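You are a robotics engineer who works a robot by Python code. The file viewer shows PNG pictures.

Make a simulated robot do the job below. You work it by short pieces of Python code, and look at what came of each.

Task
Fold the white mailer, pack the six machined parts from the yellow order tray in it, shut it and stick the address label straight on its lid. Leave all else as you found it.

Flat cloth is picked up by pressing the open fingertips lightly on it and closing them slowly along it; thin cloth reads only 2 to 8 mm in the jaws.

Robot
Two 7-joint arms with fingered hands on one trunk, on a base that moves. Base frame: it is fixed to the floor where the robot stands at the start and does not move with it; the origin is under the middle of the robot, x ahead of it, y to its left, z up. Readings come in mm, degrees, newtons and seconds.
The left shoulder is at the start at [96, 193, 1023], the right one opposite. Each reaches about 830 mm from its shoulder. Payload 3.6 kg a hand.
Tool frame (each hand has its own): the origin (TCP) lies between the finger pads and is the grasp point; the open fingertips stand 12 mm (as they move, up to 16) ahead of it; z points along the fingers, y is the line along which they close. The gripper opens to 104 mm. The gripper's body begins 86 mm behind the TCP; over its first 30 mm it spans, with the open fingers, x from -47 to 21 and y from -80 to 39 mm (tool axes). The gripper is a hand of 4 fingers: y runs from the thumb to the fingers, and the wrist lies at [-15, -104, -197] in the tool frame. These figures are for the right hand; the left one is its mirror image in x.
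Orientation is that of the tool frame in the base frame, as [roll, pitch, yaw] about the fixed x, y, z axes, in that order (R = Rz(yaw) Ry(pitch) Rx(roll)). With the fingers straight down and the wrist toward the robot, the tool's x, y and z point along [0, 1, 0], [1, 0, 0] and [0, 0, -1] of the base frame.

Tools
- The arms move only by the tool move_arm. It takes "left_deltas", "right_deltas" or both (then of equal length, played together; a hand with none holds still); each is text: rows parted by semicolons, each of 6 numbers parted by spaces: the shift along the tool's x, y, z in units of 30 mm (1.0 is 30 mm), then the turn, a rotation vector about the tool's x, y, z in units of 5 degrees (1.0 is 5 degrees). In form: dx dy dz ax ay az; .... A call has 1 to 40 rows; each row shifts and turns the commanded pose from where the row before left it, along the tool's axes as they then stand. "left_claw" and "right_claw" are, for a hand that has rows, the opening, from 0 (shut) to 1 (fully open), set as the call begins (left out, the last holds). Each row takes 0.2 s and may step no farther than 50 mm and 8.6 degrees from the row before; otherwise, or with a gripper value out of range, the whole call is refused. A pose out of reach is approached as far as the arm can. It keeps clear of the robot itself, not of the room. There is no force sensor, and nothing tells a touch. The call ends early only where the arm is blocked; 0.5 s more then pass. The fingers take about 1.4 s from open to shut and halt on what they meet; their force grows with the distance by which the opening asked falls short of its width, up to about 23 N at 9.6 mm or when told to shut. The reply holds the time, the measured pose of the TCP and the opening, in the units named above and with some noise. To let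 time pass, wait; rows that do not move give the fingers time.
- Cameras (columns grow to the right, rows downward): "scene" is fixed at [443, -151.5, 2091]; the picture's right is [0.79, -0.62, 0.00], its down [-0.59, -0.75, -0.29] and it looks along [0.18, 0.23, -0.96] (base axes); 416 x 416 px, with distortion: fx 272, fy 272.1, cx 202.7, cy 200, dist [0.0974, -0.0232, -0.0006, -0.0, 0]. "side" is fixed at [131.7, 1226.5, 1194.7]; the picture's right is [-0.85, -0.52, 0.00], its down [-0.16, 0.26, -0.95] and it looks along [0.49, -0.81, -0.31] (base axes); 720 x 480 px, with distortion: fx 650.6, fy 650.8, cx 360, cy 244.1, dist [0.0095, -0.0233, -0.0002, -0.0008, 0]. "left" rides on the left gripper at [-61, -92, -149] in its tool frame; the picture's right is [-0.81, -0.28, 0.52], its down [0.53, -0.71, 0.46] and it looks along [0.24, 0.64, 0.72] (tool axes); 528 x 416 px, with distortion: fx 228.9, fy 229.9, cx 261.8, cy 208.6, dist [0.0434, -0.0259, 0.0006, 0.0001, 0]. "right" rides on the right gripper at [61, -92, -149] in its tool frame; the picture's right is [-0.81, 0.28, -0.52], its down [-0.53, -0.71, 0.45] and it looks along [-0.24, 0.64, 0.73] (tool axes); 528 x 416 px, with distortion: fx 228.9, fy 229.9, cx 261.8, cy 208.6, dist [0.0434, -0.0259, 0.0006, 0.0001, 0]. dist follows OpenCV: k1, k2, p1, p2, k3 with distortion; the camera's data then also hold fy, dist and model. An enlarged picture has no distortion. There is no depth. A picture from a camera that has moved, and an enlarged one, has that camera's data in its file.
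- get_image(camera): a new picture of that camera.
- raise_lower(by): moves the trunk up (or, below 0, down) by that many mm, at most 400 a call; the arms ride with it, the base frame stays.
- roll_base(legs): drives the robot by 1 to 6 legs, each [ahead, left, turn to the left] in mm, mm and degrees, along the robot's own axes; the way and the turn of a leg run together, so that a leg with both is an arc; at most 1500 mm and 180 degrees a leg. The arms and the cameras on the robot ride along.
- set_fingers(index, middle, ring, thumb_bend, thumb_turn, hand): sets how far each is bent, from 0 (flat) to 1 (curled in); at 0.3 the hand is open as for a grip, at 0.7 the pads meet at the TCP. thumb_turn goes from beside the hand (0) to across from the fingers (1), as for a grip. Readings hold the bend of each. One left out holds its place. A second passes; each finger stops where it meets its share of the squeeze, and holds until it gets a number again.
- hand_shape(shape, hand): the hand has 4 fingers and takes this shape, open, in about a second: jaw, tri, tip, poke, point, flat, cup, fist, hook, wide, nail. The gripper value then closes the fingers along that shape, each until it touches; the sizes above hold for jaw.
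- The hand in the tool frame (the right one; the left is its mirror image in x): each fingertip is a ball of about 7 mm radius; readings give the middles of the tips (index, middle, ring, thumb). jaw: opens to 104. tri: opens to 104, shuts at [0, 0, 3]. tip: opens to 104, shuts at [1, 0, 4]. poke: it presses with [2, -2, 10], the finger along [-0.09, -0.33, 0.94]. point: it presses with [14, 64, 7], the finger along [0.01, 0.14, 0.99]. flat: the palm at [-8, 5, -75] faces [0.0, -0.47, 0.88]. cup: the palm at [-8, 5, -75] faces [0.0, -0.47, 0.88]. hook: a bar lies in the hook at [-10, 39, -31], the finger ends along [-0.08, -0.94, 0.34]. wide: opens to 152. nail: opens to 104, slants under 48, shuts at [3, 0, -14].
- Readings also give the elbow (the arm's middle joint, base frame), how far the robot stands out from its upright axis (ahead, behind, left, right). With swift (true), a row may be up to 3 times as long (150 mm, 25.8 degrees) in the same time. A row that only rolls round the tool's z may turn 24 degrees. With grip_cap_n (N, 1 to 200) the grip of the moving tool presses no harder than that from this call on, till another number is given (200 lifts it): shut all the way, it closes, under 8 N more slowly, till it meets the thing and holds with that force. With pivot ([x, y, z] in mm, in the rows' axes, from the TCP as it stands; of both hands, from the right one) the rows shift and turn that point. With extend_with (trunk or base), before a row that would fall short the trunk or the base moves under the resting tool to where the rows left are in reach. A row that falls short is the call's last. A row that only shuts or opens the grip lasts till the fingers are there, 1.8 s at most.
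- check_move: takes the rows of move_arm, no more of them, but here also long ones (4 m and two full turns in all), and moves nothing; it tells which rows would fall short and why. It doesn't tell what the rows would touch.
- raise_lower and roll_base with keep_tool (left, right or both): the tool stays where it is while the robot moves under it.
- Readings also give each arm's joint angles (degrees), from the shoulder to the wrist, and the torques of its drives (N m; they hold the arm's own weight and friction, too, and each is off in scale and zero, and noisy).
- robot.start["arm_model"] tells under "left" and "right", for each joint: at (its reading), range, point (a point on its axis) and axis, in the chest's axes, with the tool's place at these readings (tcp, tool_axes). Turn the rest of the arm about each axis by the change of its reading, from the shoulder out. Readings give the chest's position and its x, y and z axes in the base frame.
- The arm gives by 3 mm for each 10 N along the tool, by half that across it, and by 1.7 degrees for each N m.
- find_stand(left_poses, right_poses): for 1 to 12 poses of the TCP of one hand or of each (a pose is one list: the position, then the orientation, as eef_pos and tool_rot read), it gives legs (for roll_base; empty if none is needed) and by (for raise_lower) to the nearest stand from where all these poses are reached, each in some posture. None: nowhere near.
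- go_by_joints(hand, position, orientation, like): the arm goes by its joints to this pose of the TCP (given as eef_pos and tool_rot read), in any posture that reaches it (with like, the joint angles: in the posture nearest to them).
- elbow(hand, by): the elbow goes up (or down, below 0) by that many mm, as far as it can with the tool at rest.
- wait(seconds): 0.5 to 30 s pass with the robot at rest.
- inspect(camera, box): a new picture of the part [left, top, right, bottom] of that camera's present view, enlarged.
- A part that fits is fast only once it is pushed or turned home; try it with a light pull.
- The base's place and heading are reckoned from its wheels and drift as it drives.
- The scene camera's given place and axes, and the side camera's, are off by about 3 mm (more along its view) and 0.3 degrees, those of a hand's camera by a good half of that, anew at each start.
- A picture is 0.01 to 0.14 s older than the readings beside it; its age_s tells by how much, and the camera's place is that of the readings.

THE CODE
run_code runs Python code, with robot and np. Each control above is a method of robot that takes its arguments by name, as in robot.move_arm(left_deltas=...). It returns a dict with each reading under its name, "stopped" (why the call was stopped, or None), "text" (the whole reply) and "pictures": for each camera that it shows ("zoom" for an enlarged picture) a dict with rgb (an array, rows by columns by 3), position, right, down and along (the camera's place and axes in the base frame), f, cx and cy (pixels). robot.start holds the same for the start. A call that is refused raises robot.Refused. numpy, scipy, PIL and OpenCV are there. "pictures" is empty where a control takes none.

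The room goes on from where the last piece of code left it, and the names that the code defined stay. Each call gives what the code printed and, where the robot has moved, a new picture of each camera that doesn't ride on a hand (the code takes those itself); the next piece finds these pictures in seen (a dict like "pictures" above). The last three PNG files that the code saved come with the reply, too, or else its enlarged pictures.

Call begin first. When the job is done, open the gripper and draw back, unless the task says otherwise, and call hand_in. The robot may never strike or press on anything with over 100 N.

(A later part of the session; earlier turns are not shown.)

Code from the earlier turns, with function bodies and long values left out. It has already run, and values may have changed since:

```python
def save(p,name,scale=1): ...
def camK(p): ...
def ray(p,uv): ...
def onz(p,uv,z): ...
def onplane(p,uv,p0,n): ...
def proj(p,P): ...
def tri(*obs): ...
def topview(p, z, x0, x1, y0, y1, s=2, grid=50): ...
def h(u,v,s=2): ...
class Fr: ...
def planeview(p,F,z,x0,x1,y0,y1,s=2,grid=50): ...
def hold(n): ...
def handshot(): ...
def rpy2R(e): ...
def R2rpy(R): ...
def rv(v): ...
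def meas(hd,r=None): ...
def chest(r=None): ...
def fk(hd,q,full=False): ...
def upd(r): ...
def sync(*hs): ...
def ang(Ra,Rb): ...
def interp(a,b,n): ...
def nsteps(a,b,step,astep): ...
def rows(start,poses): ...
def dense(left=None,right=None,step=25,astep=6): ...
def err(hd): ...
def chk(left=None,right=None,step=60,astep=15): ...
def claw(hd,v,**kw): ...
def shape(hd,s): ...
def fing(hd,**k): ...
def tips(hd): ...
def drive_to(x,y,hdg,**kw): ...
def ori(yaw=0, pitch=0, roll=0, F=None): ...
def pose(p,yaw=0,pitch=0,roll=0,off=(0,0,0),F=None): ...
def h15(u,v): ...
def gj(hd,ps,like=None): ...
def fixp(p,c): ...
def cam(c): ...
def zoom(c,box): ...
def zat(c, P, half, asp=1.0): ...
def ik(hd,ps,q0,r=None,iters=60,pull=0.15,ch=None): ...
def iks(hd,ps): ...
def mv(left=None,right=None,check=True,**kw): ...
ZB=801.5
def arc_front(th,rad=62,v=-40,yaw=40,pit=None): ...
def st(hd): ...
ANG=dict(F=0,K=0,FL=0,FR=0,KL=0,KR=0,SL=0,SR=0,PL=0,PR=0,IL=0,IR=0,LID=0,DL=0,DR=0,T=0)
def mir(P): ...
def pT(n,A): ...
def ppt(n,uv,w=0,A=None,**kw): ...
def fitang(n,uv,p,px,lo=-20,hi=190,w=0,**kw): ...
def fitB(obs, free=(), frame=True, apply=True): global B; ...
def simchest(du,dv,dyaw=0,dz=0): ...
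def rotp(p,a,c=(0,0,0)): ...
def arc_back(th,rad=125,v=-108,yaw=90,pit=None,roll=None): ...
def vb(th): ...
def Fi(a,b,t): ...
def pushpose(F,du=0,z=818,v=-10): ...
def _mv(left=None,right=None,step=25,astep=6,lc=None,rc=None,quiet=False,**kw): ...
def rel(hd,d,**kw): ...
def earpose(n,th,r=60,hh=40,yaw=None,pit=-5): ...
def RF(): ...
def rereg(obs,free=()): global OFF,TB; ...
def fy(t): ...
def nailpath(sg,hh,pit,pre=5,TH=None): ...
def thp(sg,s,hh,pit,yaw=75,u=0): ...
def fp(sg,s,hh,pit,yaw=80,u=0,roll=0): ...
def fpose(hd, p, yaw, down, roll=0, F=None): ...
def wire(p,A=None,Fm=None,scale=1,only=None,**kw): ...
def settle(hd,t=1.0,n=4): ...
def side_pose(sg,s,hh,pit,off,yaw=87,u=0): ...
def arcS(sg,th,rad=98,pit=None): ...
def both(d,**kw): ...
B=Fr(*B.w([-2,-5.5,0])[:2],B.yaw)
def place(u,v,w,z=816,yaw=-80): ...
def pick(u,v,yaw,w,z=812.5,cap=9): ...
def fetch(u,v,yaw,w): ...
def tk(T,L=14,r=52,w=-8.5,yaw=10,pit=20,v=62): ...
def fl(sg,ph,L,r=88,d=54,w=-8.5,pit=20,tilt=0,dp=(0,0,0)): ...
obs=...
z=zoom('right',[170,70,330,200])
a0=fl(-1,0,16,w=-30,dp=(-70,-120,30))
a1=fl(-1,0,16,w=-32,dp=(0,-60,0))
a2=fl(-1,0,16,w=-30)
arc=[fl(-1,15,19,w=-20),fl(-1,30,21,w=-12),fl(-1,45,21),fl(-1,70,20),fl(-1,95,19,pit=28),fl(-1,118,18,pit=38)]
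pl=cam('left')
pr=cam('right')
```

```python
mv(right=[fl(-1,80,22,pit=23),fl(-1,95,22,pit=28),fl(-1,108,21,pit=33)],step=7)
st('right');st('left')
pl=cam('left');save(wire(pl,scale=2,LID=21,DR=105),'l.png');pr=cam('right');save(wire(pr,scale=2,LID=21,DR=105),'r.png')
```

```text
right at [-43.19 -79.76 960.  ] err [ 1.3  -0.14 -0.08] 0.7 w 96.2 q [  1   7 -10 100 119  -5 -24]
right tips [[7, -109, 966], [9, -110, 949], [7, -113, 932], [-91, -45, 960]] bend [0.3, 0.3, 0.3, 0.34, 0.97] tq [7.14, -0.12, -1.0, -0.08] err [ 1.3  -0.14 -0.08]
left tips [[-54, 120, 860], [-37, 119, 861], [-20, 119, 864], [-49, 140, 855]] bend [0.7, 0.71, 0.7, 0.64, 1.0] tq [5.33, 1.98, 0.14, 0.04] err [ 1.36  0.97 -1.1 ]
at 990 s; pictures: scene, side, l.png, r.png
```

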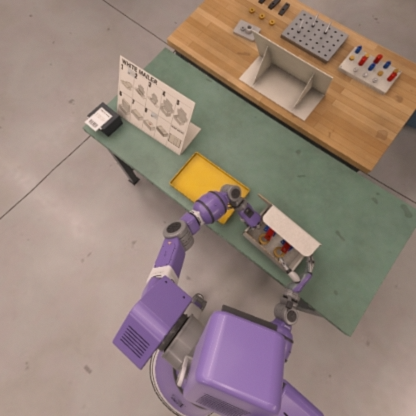

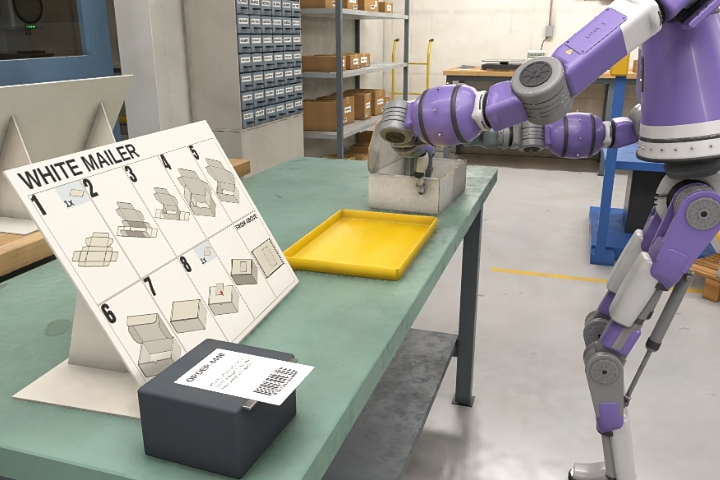

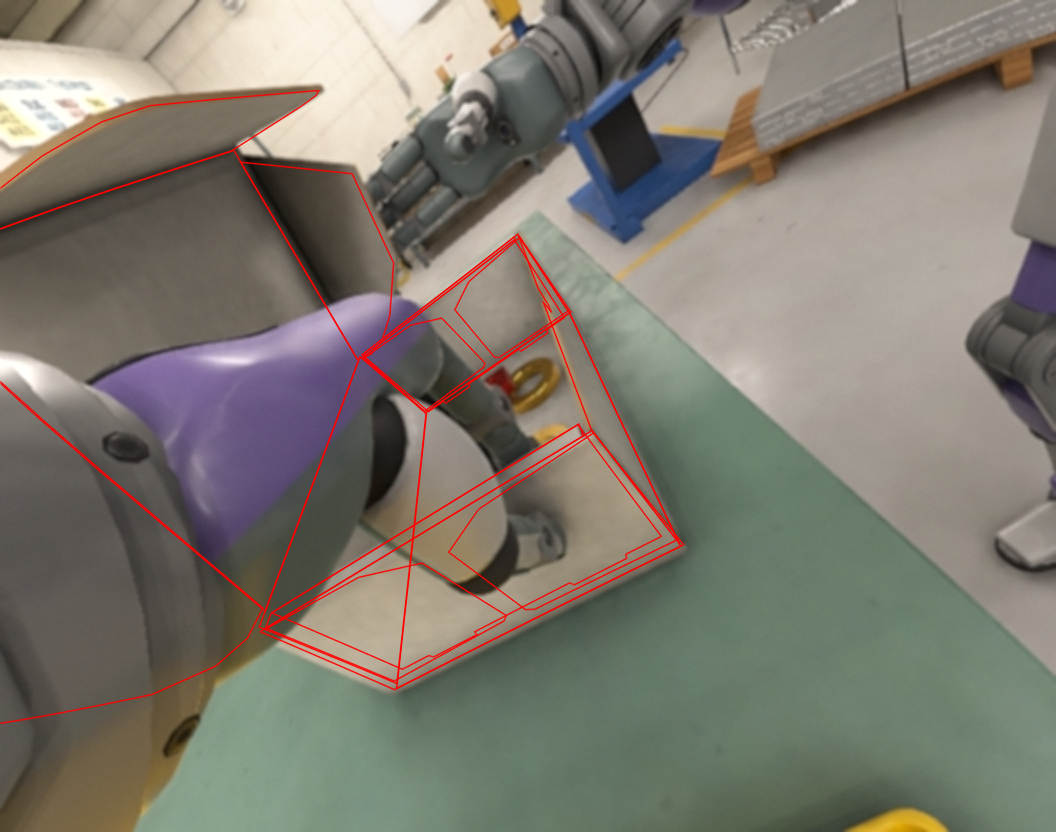

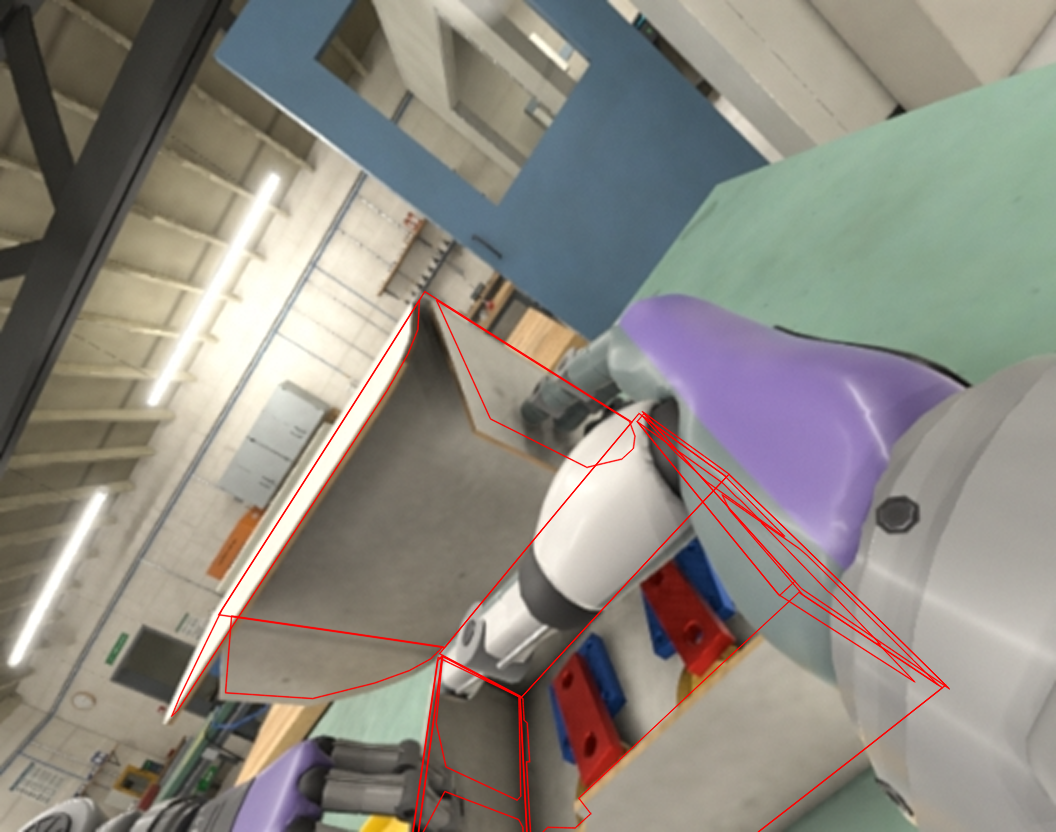

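```python
obs=[(pl,2,'F',(-165,126),0,(590,433)),(pl,2,'base',(-84,127.5),0,(679,549)),(pl,2,'base',(84,127.5),0,(391,692)),(pl,2,'F',(-165,-126),0,(519,237)),(pl,2,'DR',(298,-189),0,(356,165)),(pl,2,'LID',(330,-117.5),0,(238,147)),
(pr,2,'DR',(298,-189),0,(474,430)),(pr,2,'LID',(330,-117.5),0,(424,293)),(pr,2,'DL',(298,189),0,(220,701))]
ANG.update(LID=21,DR=108)
s=fitB(obs,free=('LID','DR'),apply=False)
mv(right=[fl(-1,90,20,pit=28),fl(-1,70,19,pit=25,w=-18)],step=7)
mv(right=[fl(-1,70,19,pit=35,w=-18,dp=(-110,-40,20))],step=15)
pl=cam('left');save(wire(pl,scale=2,LID=18,DR=85),'l.png');pr=cam('right');save(wire(pr,scale=2,LID=18,DR=85),'r.png')
```

```text
shift [-1.42  2.17  0.  ] yaw 9.24 {'LID': 21.7, 'DR': 107.7} res [1.22 1.94 2.67 2.64 5.16 0.3  4.31 1.73 3.12]
right at [ -35.79 -130.74  966.1 ] err [0.88 0.33 0.53] 0.3 w 97.3 q [  4  20  -9  96 127 -14 -18]
right at [-141.34 -161.77  986.6 ] err [0.79 0.05 1.03] 0.4 w 97.3 q [-21  12   1 118 126 -10 -25]
at 1000 s; pictures: scene, side, l.png, r.png
```

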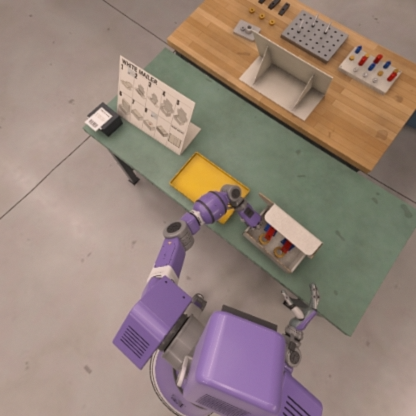

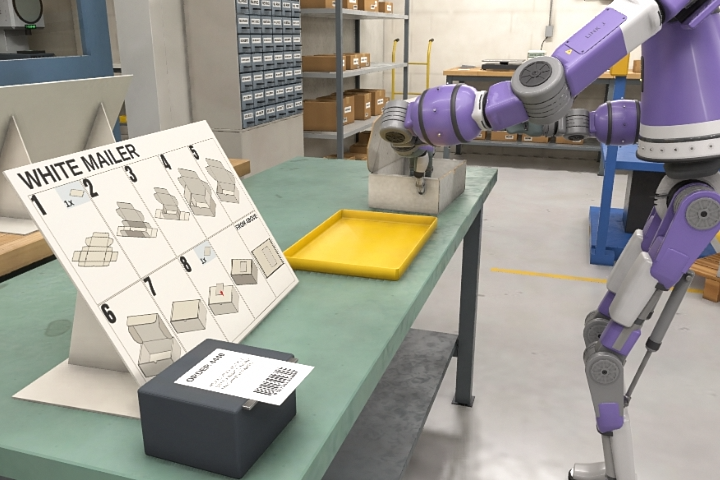

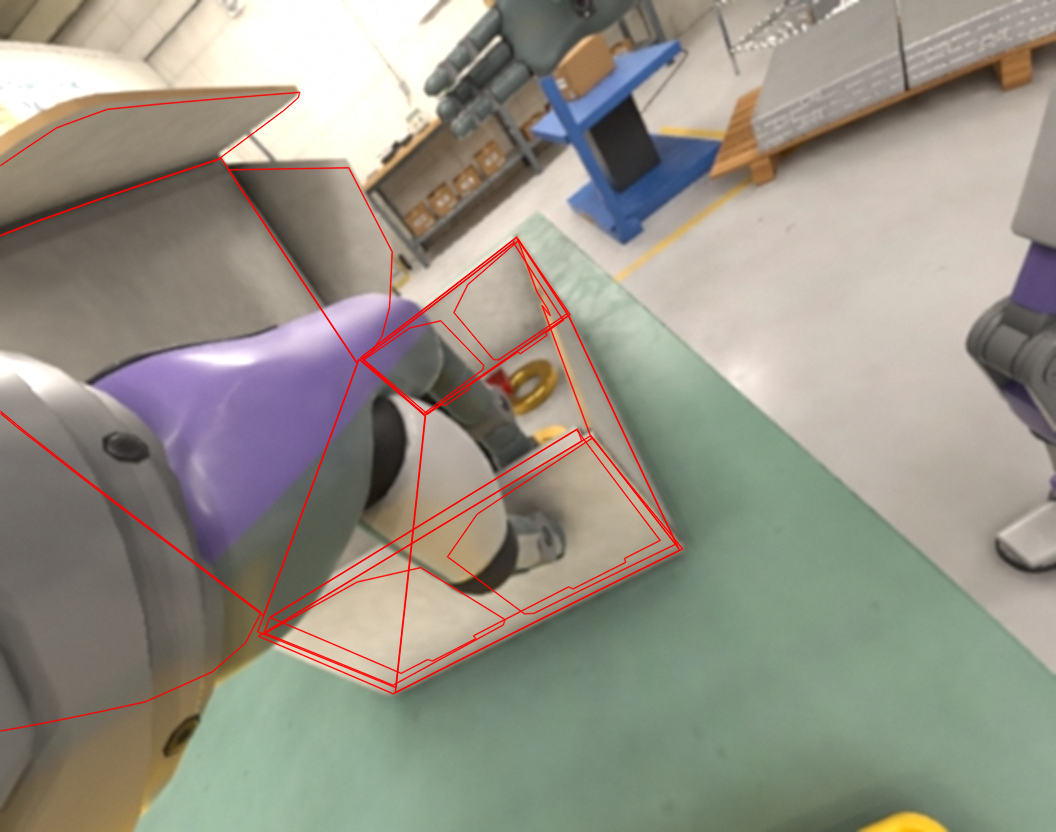

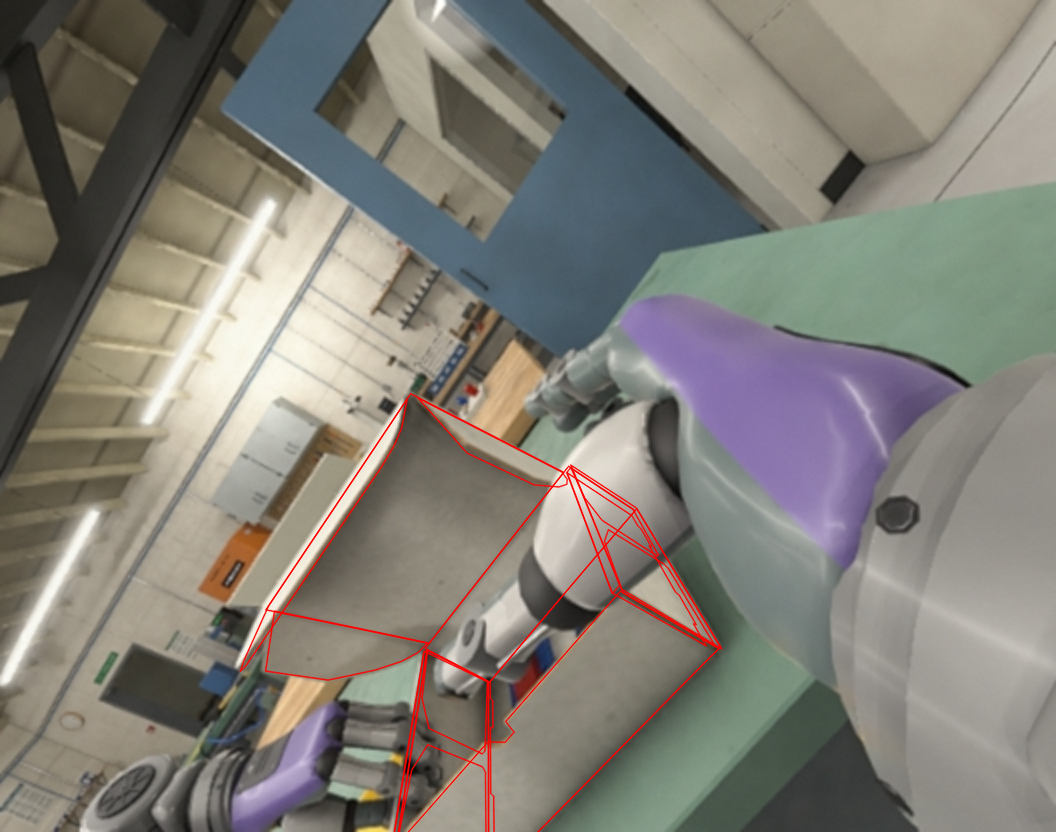

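```python
ANG.update(LID=18,DR=83)
mv(right=[pose([-110,-150,1010],20,15,off=(0,0,0))],step=20)
pr=cam('right');save(wire(pr,scale=2),'r.png')
z=zat('right',(60,-120,900),45,1.3);save(z,'z.png',2)
z=zat('left',(60,-120,900),45,1.3);save(z,'z2.png',2)
```

```text
right at [-109.66 -149.74 1010.3 ] err [0.34 0.26 0.3 ] 0.4 w 97.3 q [ 13  28 -12 138  19 -78  16]
at 1011 s; pictures: scene, side, r.png, z.png, z2.png
```

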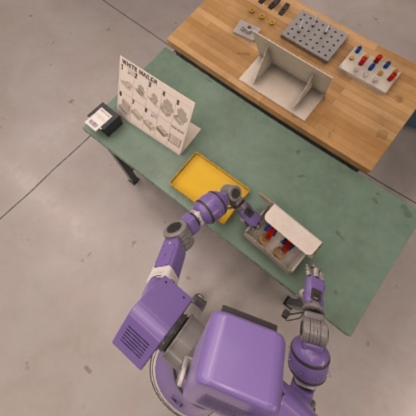

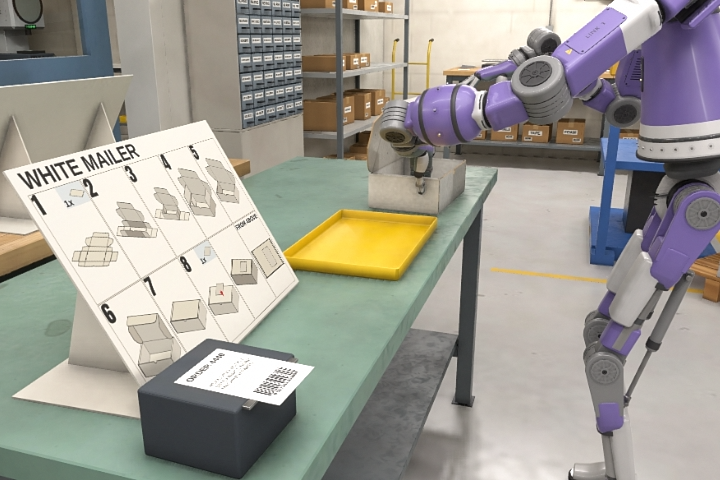

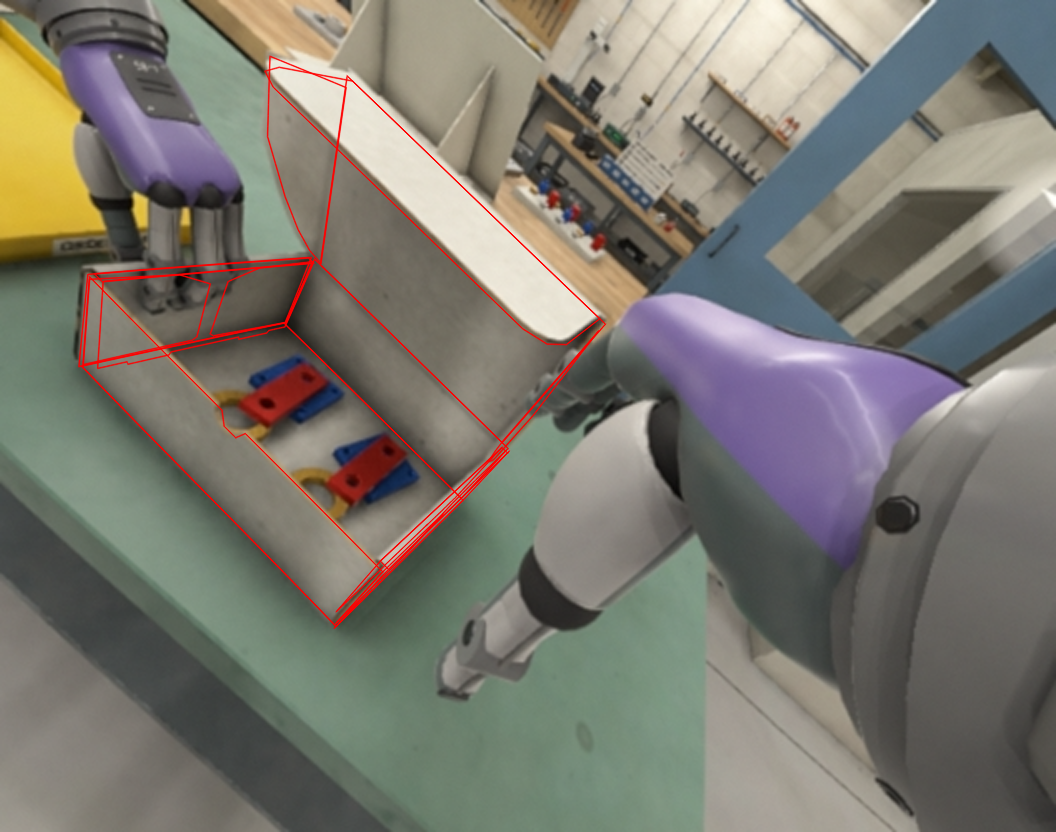

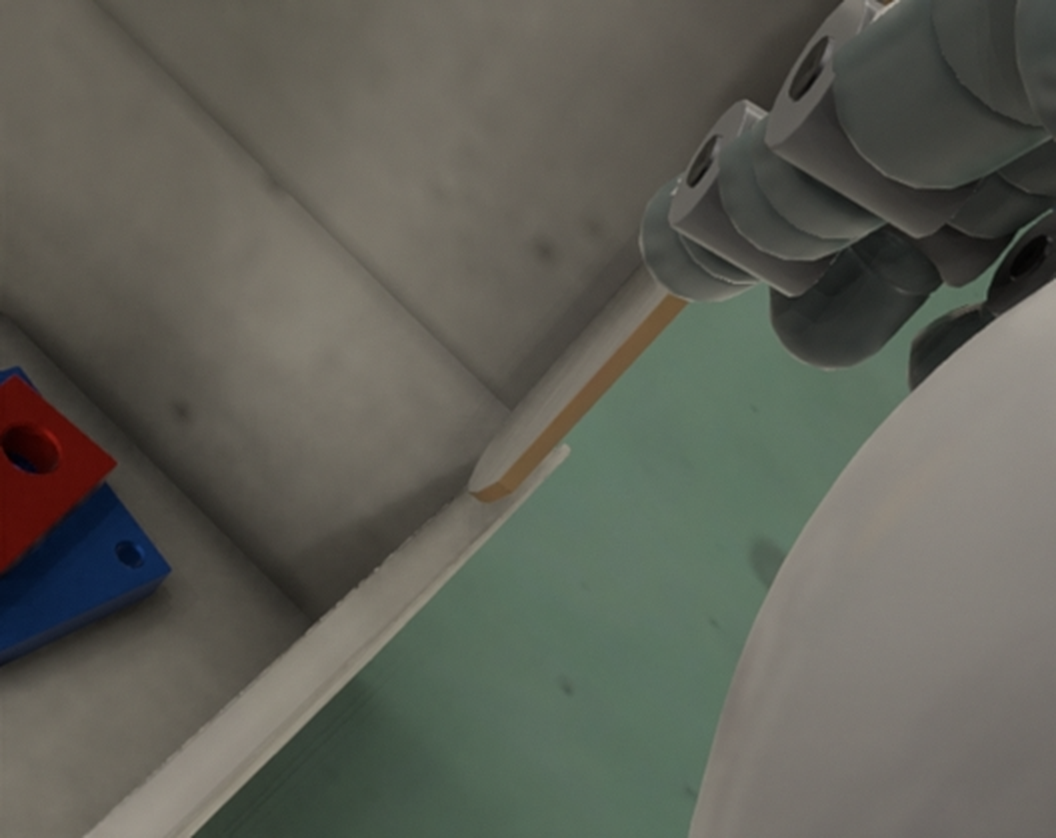

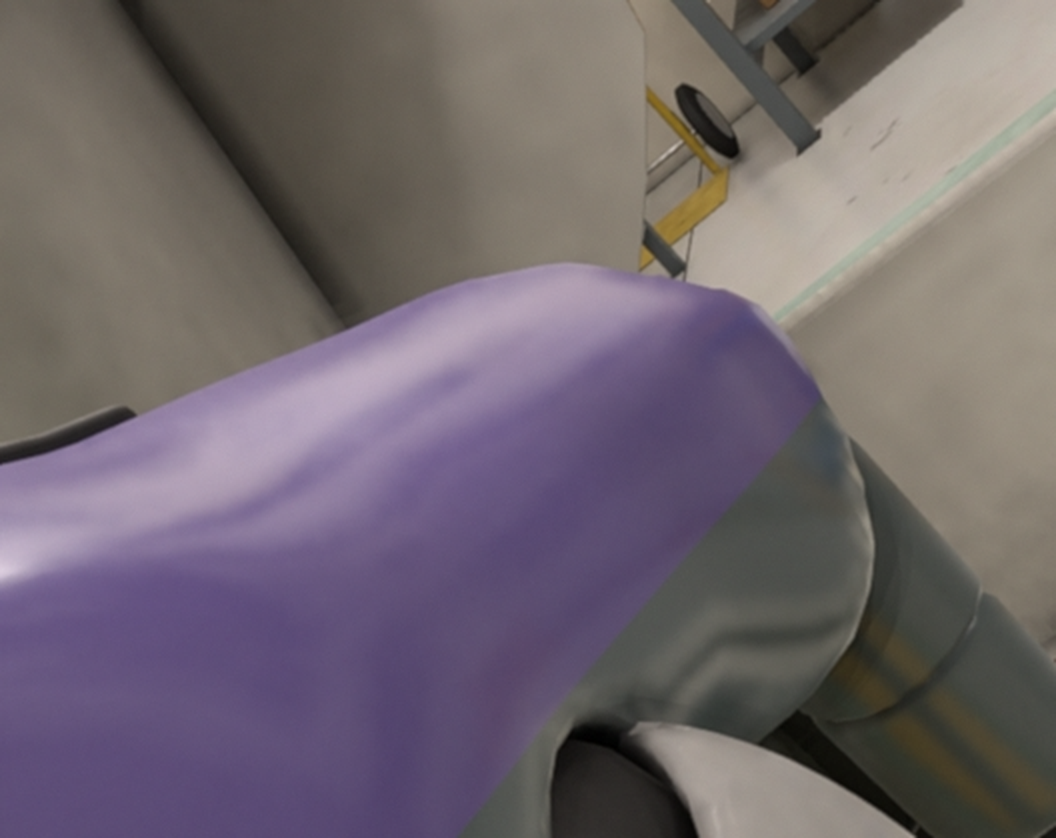

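```python
z=zat('right',(60,-120,900),45,1.3)
for nm,px,P in [('flap corner238',(492,495),ppt('DR',(238,-189))),('hinge corner',(514,412),ppt('LID',(166,-115.5),1.5)),('wall back outer top',(568,450),np.array([85.5,-128,884]))]:
    c,v=ray(z,h(px[0],px[1],2));c=B.l(c);v=B.R.T@v
    t=(P-c)@v;print(nm,P,c+v*t)
save(wire(z,scale=2,only=['DR','PR','LID','IR']),'z.png')
```

```text
flap corner238 [  -1.68 -125.77  932.96] [  -2.7  -125.93  931.69]
hinge corner [  85.42 -115.5   883.04] [  83.9  -114.47  881.09]
wall back outer top [  85.5 -128.   884. ] [  84.79 -127.55  883.05]
at 1014 s; pictures: z.png
```

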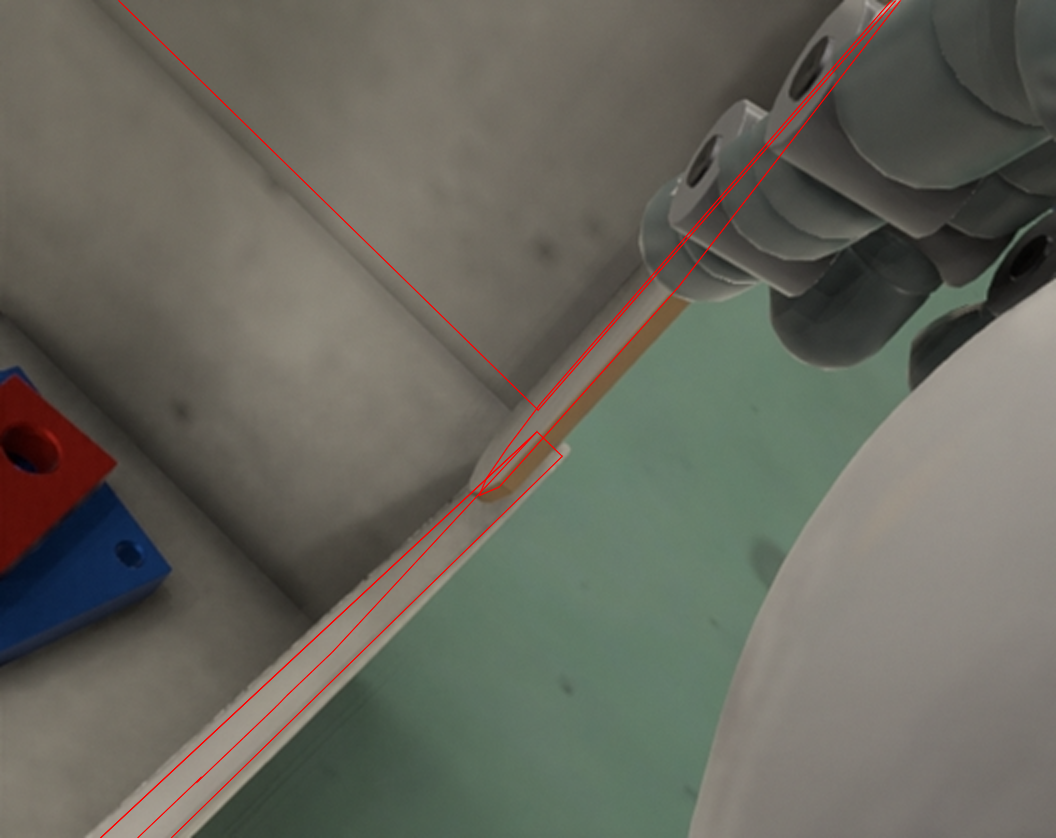

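```python
ANG.update(DR=82)
claw('right',0.42)
g1=pose([-86,-66,ZB+112],2,14);g2=pose([-84.5,-66,ZB+62],2,14)
print(chk(right=[pose([-120,-110,ZB+150],10,14),g1,g2]))
mv(right=[pose([-120,-110,ZB+150],10,14),g1],step=15)
mv(right=[g2],step=12)
st('right')
pr=cam('right');save(wire(pr,scale=2),'r.png');pl=cam('left');save(wire(pl,scale=2),'l.png')
```

```text
right width 44.4 [0.54, 0.54, 0.53, 0.52, 1.0]
every row is in reach
right fingertips at the last pose, as now bent (base frame): [[792.0, -281.0, 866.0], [796.0, -297.0, 867.0], [800.0, -314.0, 870.0], [739.0, -298.0, 854.0]]
right at [-84.31 -65.72 913.3 ] err [ 1.69  0.28 -0.2 ] 0.2 w 45.0 q [ 16  12 -34 117 -19 -74  39]
right at [-83.18 -66.21 861.7 ] err [ 1.32 -0.21 -1.8 ] 0.1 w 45.0 q [ 14  12 -34 109 -22 -64  43]
right tips [[-55, -60, 865], [-54, -76, 865], [-53, -93, 869], [-112, -67, 853]] bend [0.53, 0.54, 0.53, 0.51, 1.0] tq [6.96, -0.65, 0.85, 0.09] err [ 1.32 -0.21 -1.8 ]
at 1022 s; pictures: scene, side, r.png, l.png
```

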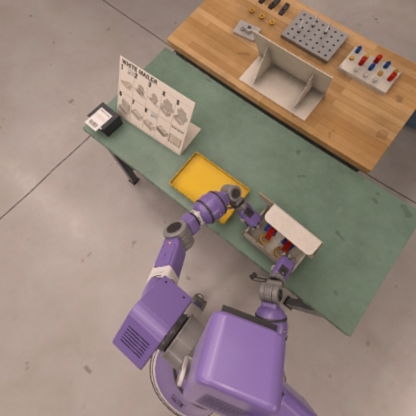

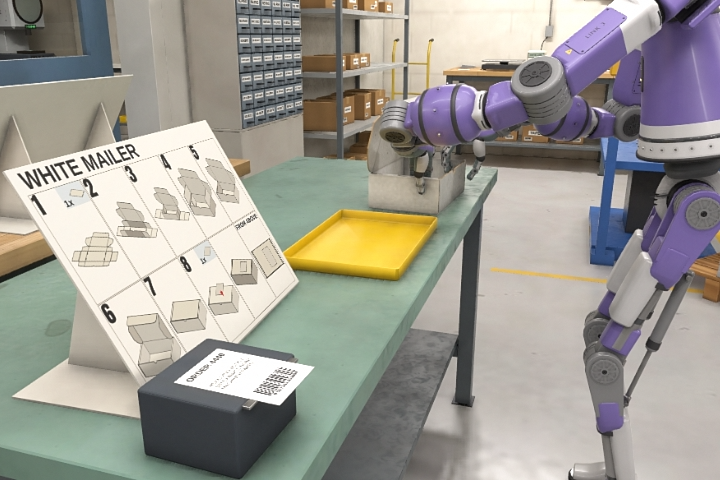

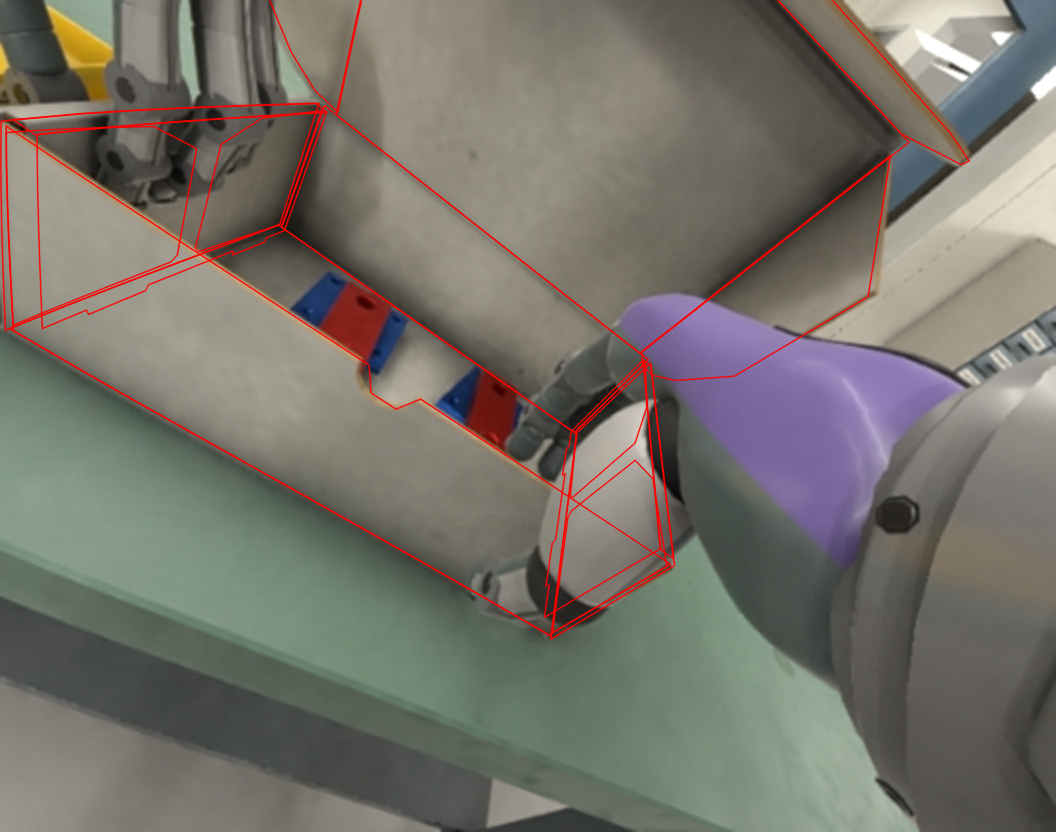

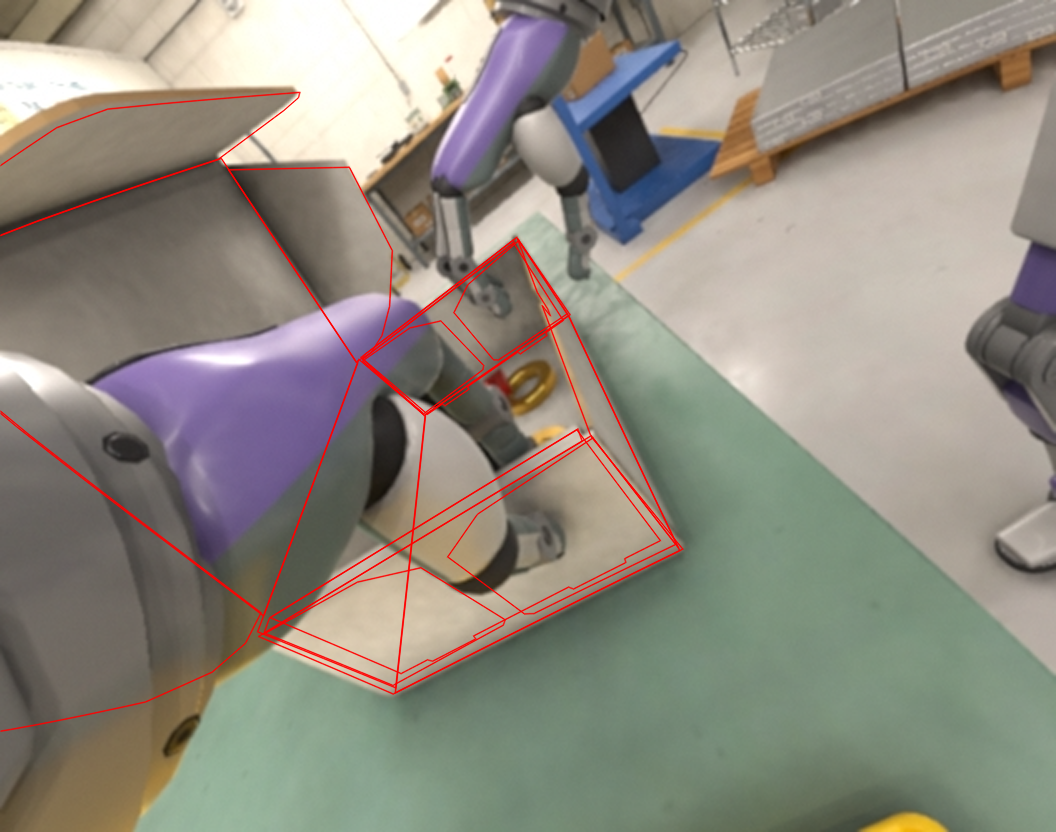

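```python
claw('right',0.0,grip_cap_n=15);st('right')
claw('left',0.45,grip_cap_n=200)
mv(left=[side_pose(1,126,112,15,(0,0,0),yaw=88,u=-48),side_pose(1,215,140,20,(0,0,0),yaw=75,u=-70)],step=15)
claw('left',1.0)
b0=fl(1,0,18,w=-30,dp=(-70,120,30));b1=fl(1,0,18,w=-32,dp=(0,60,0));b2=fl(1,0,18,w=-30)
arc=[fl(1,15,19,w=-20),fl(1,30,20,w=-12),fl(1,45,21),fl(1,62,21),fl(1,80,22,pit=23),fl(1,95,22,pit=28),fl(1,108,21,pit=33)]
print(chk(left=[b0,b1,b2]+arc))
mv(left=[b0,b1])
st('left')
pl=cam('left');save(wire(pl,scale=2),'l.png');pr=cam('right');save(wire(pr,scale=2),'r.png')
```

```text
right width 0.0 [0.7, 0.71, 0.71, 0.68, 1.0]
right tips [[-79, -60, 858], [-78, -78, 859], [-78, -93, 863], [-91, -67, 858]] bend [0.7, 0.71, 0.71, 0.68, 1.0] tq [7.04, -0.33, 0.76, 0.08] err [ 1.45 -0.64 -1.9 ]
left width 46.2 [0.52, 0.52, 0.52, 0.51, 1.0]
left at [-69.82 214.97 941.4 ] err [ 0.18 -0.03 -0.1 ] 0.2 w 46.7 q [ 45  44 -31  73 107 -73 -80]
left width 98.4 [0.3, 0.3, 0.3, 0.34, 0.97]
every row is in reach
left fingertips at the last pose, as now bent (base frame): [[825.0, -106.0, 966.0], [826.0, -106.0, 949.0], [824.0, -104.0, 932.0], [737.0, -185.0, 960.0]]
left at [ 37.99 214.76 988.1 ] err [1.44 0.18 0.24] 0.2 w 98.4 q [ 33  29 -14  61 134 -41 -16]
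left tips [[93, 231, 994], [94, 231, 978], [94, 233, 959], [-17, 193, 988]] bend [0.3, 0.3, 0.3, 0.34, 0.97] tq [5.55, 0.6, -0.25, -0.11] err [1.44 0.18 0.24]
at 1039 s; pictures: scene, side, l.png, r.png
```

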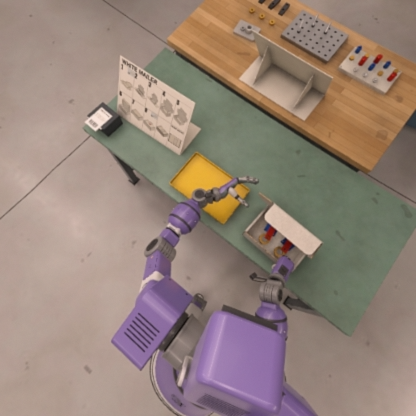

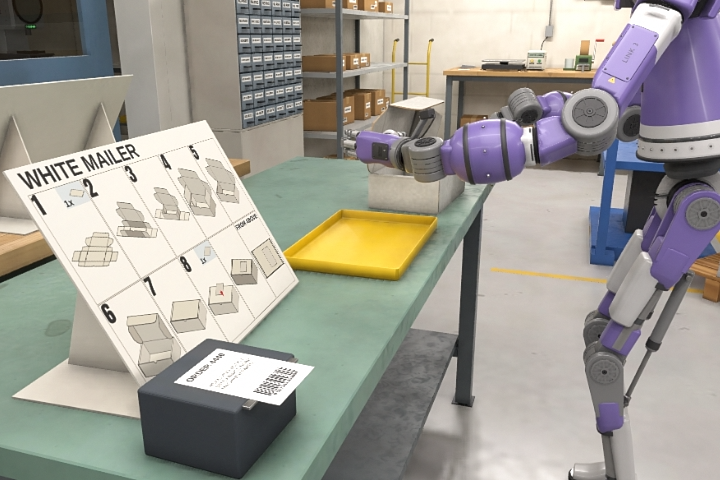

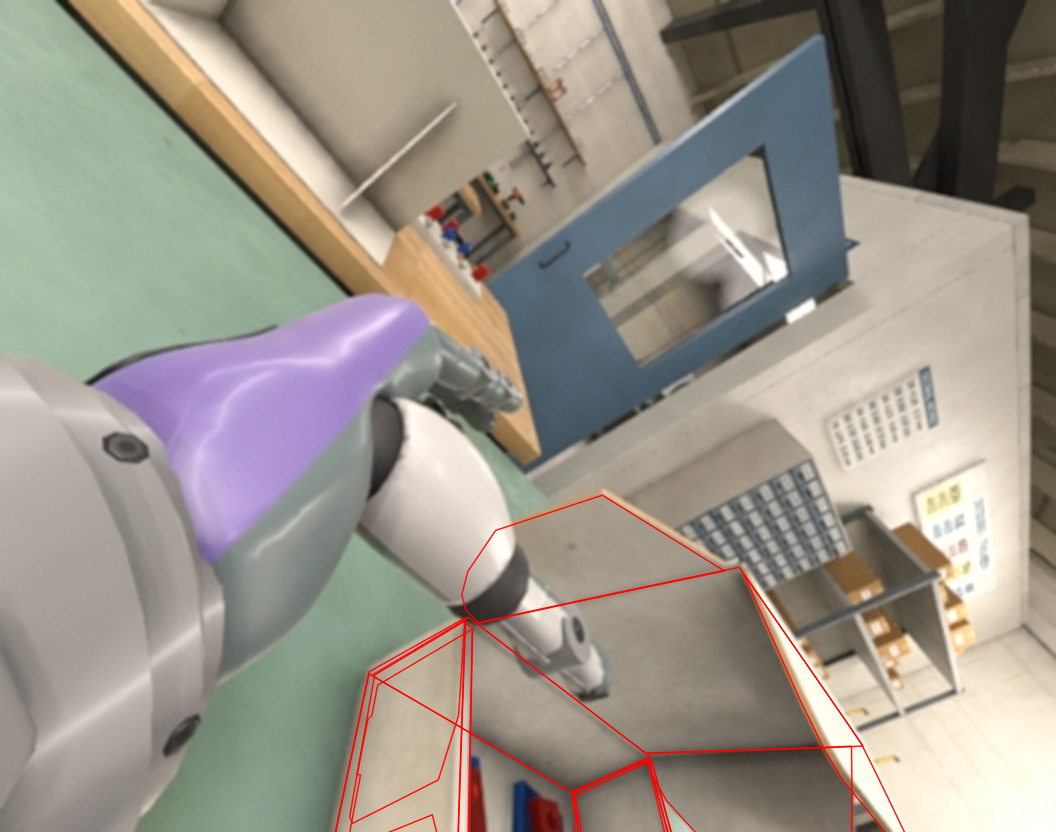

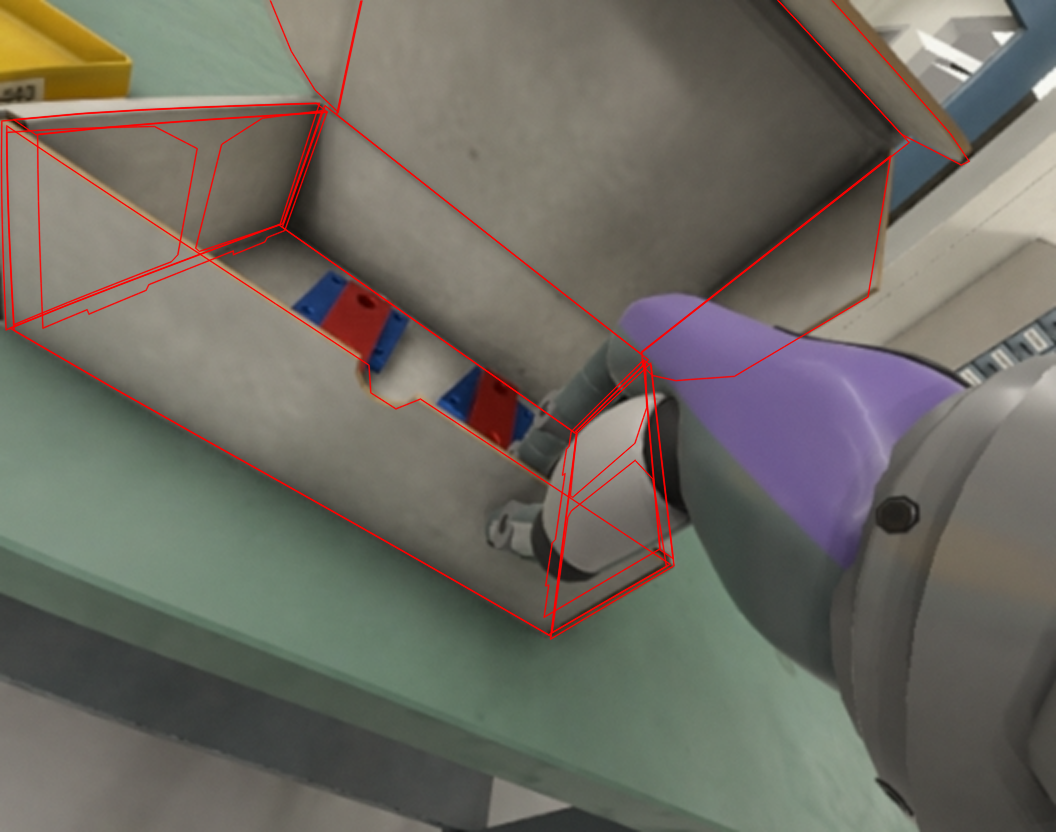

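```python
mv(left=[b2],step=12)
mv(left=arc[:4],step=7)
st('right');st('left')
pl=cam('left');save(wire(pl,scale=2,LID=21,DL=60),'l.png');pr=cam('right');save(wire(pr,scale=2,LID=21,DL=60),'r.png')
```

```text
left at [ 35.62 154.7  986.4 ] err [ 0.99  0.12 -0.91] 0.2 w 98.4 q [ 30  26 -18  70 132 -32 -14]
left at [-36.35 137.3  964.9 ] err [3.56 3.87 1.47] 1.1 w 98.8 q [ 15  27 -14  84 133 -28 -18]
right tips [[-80, -62, 860], [-79, -79, 861], [-78, -96, 865], [-92, -68, 858]] bend [0.71, 0.71, 0.71, 0.68, 1.0] tq [7.59, -0.07, 1.61, 0.21] err [ 0.66 -1.72  0.  ]
left tips [[19, 155, 971], [21, 156, 954], [22, 161, 938], [-92, 114, 965]] bend [0.3, 0.29, 0.28, 0.34, 0.97] tq [5.96, -0.06, -2.26, -0.07] err [3.56 3.87 1.47]
at 1044 s; pictures: scene, side, l.png, r.png
```

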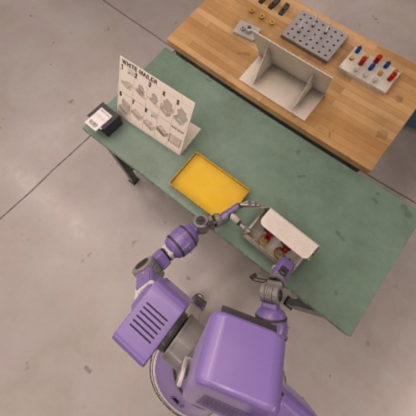

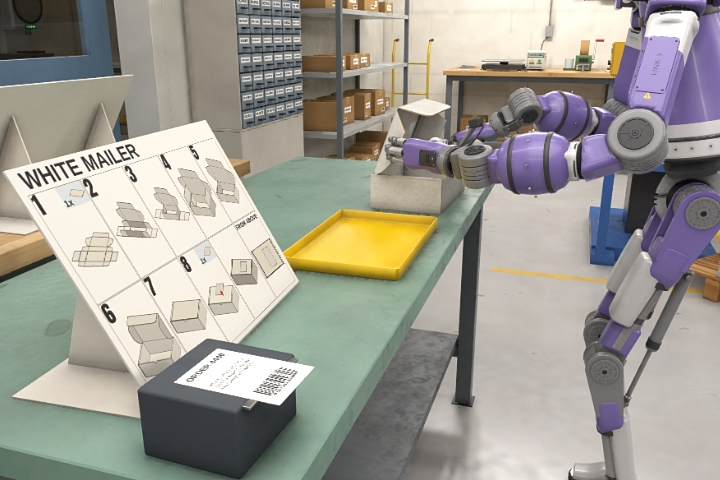

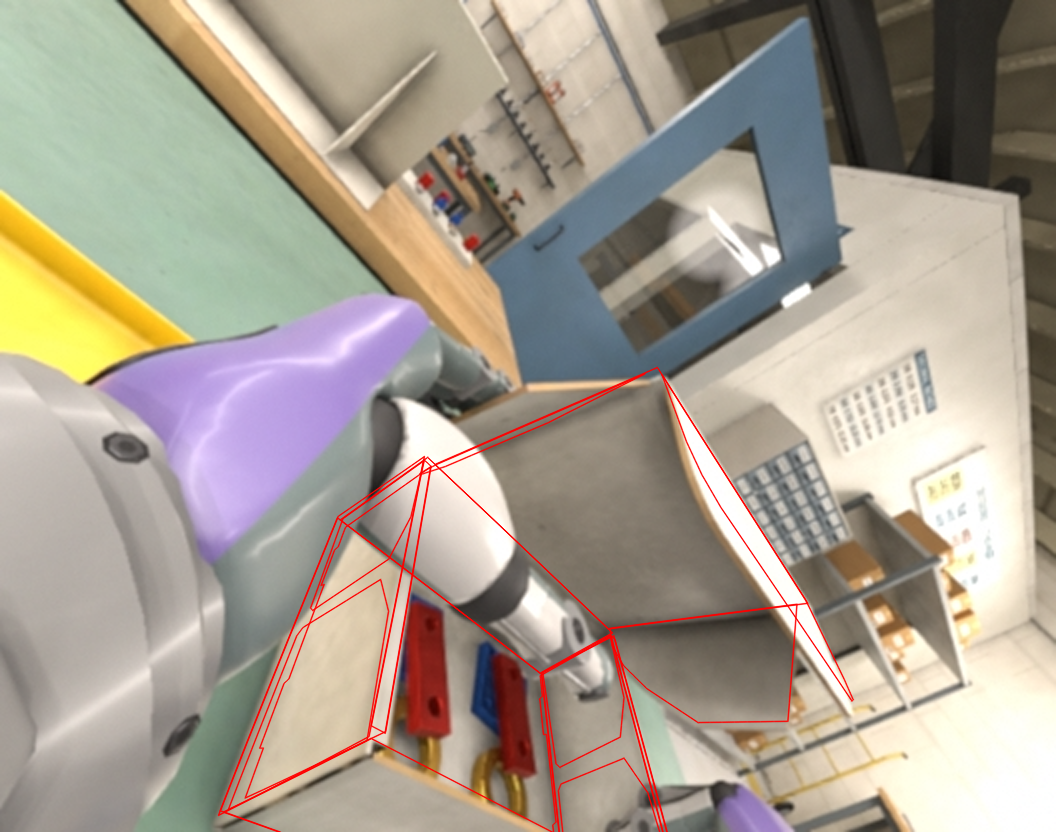

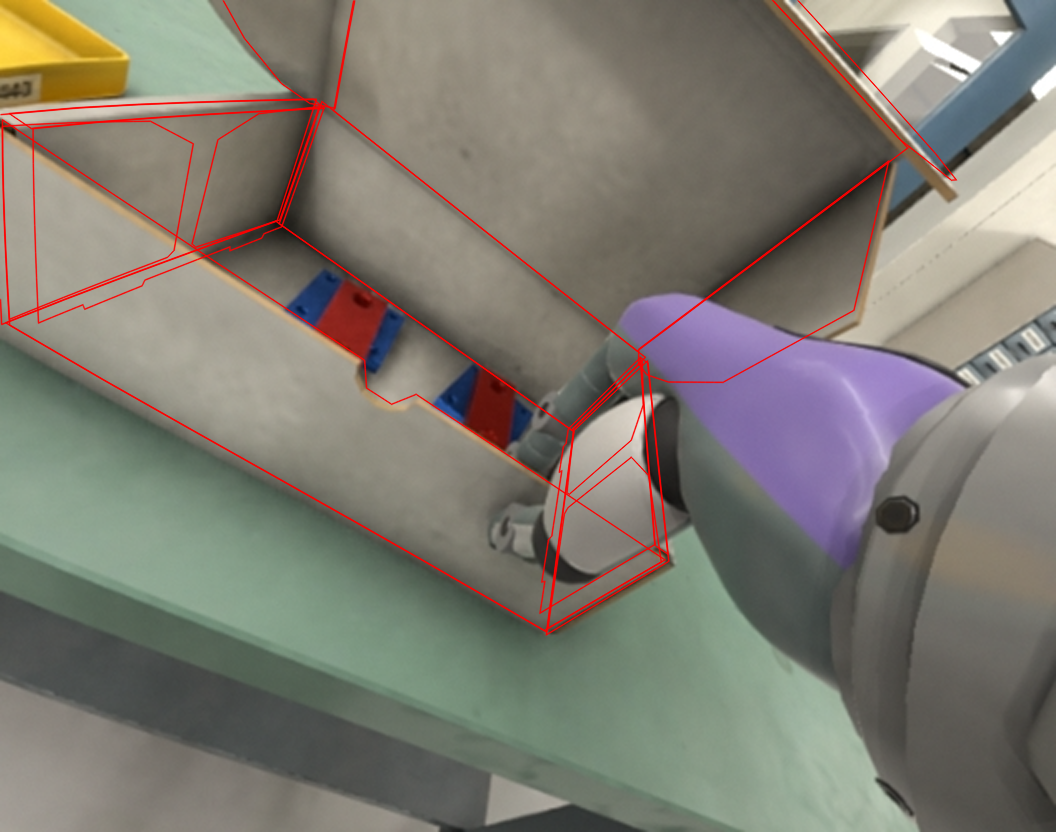

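```python
mv(left=arc[4:],step=7)
st('right');st('left')
pl=cam('left');save(wire(pl,scale=2,LID=21,DL=108),'l.png');pr=cam('right');save(wire(pr,scale=2,LID=21,DL=108),'r.png')
```

```text
left at [-43.24  81.06 961.3 ] err [1.25 1.44 1.22] 0.4 w 98.9 q [  7  16 -15  95 126  -9 -23]
right tips [[-79, -61, 859], [-78, -78, 860], [-79, -94, 864], [-92, -67, 859]] bend [0.7, 0.71, 0.71, 0.68, 1.0] tq [7.46, -0.31, 1.3, 0.18] err [ 1.57 -0.56 -0.2 ]
left tips [[8, 111, 967], [8, 110, 950], [7, 112, 935], [-92, 47, 961]] bend [0.3, 0.3, 0.3, 0.33, 0.97] tq [6.59, 0.09, -1.07, -0.18] err [1.25 1.44 1.22]
at 1047 s; pictures: scene, side, l.png, r.png
```

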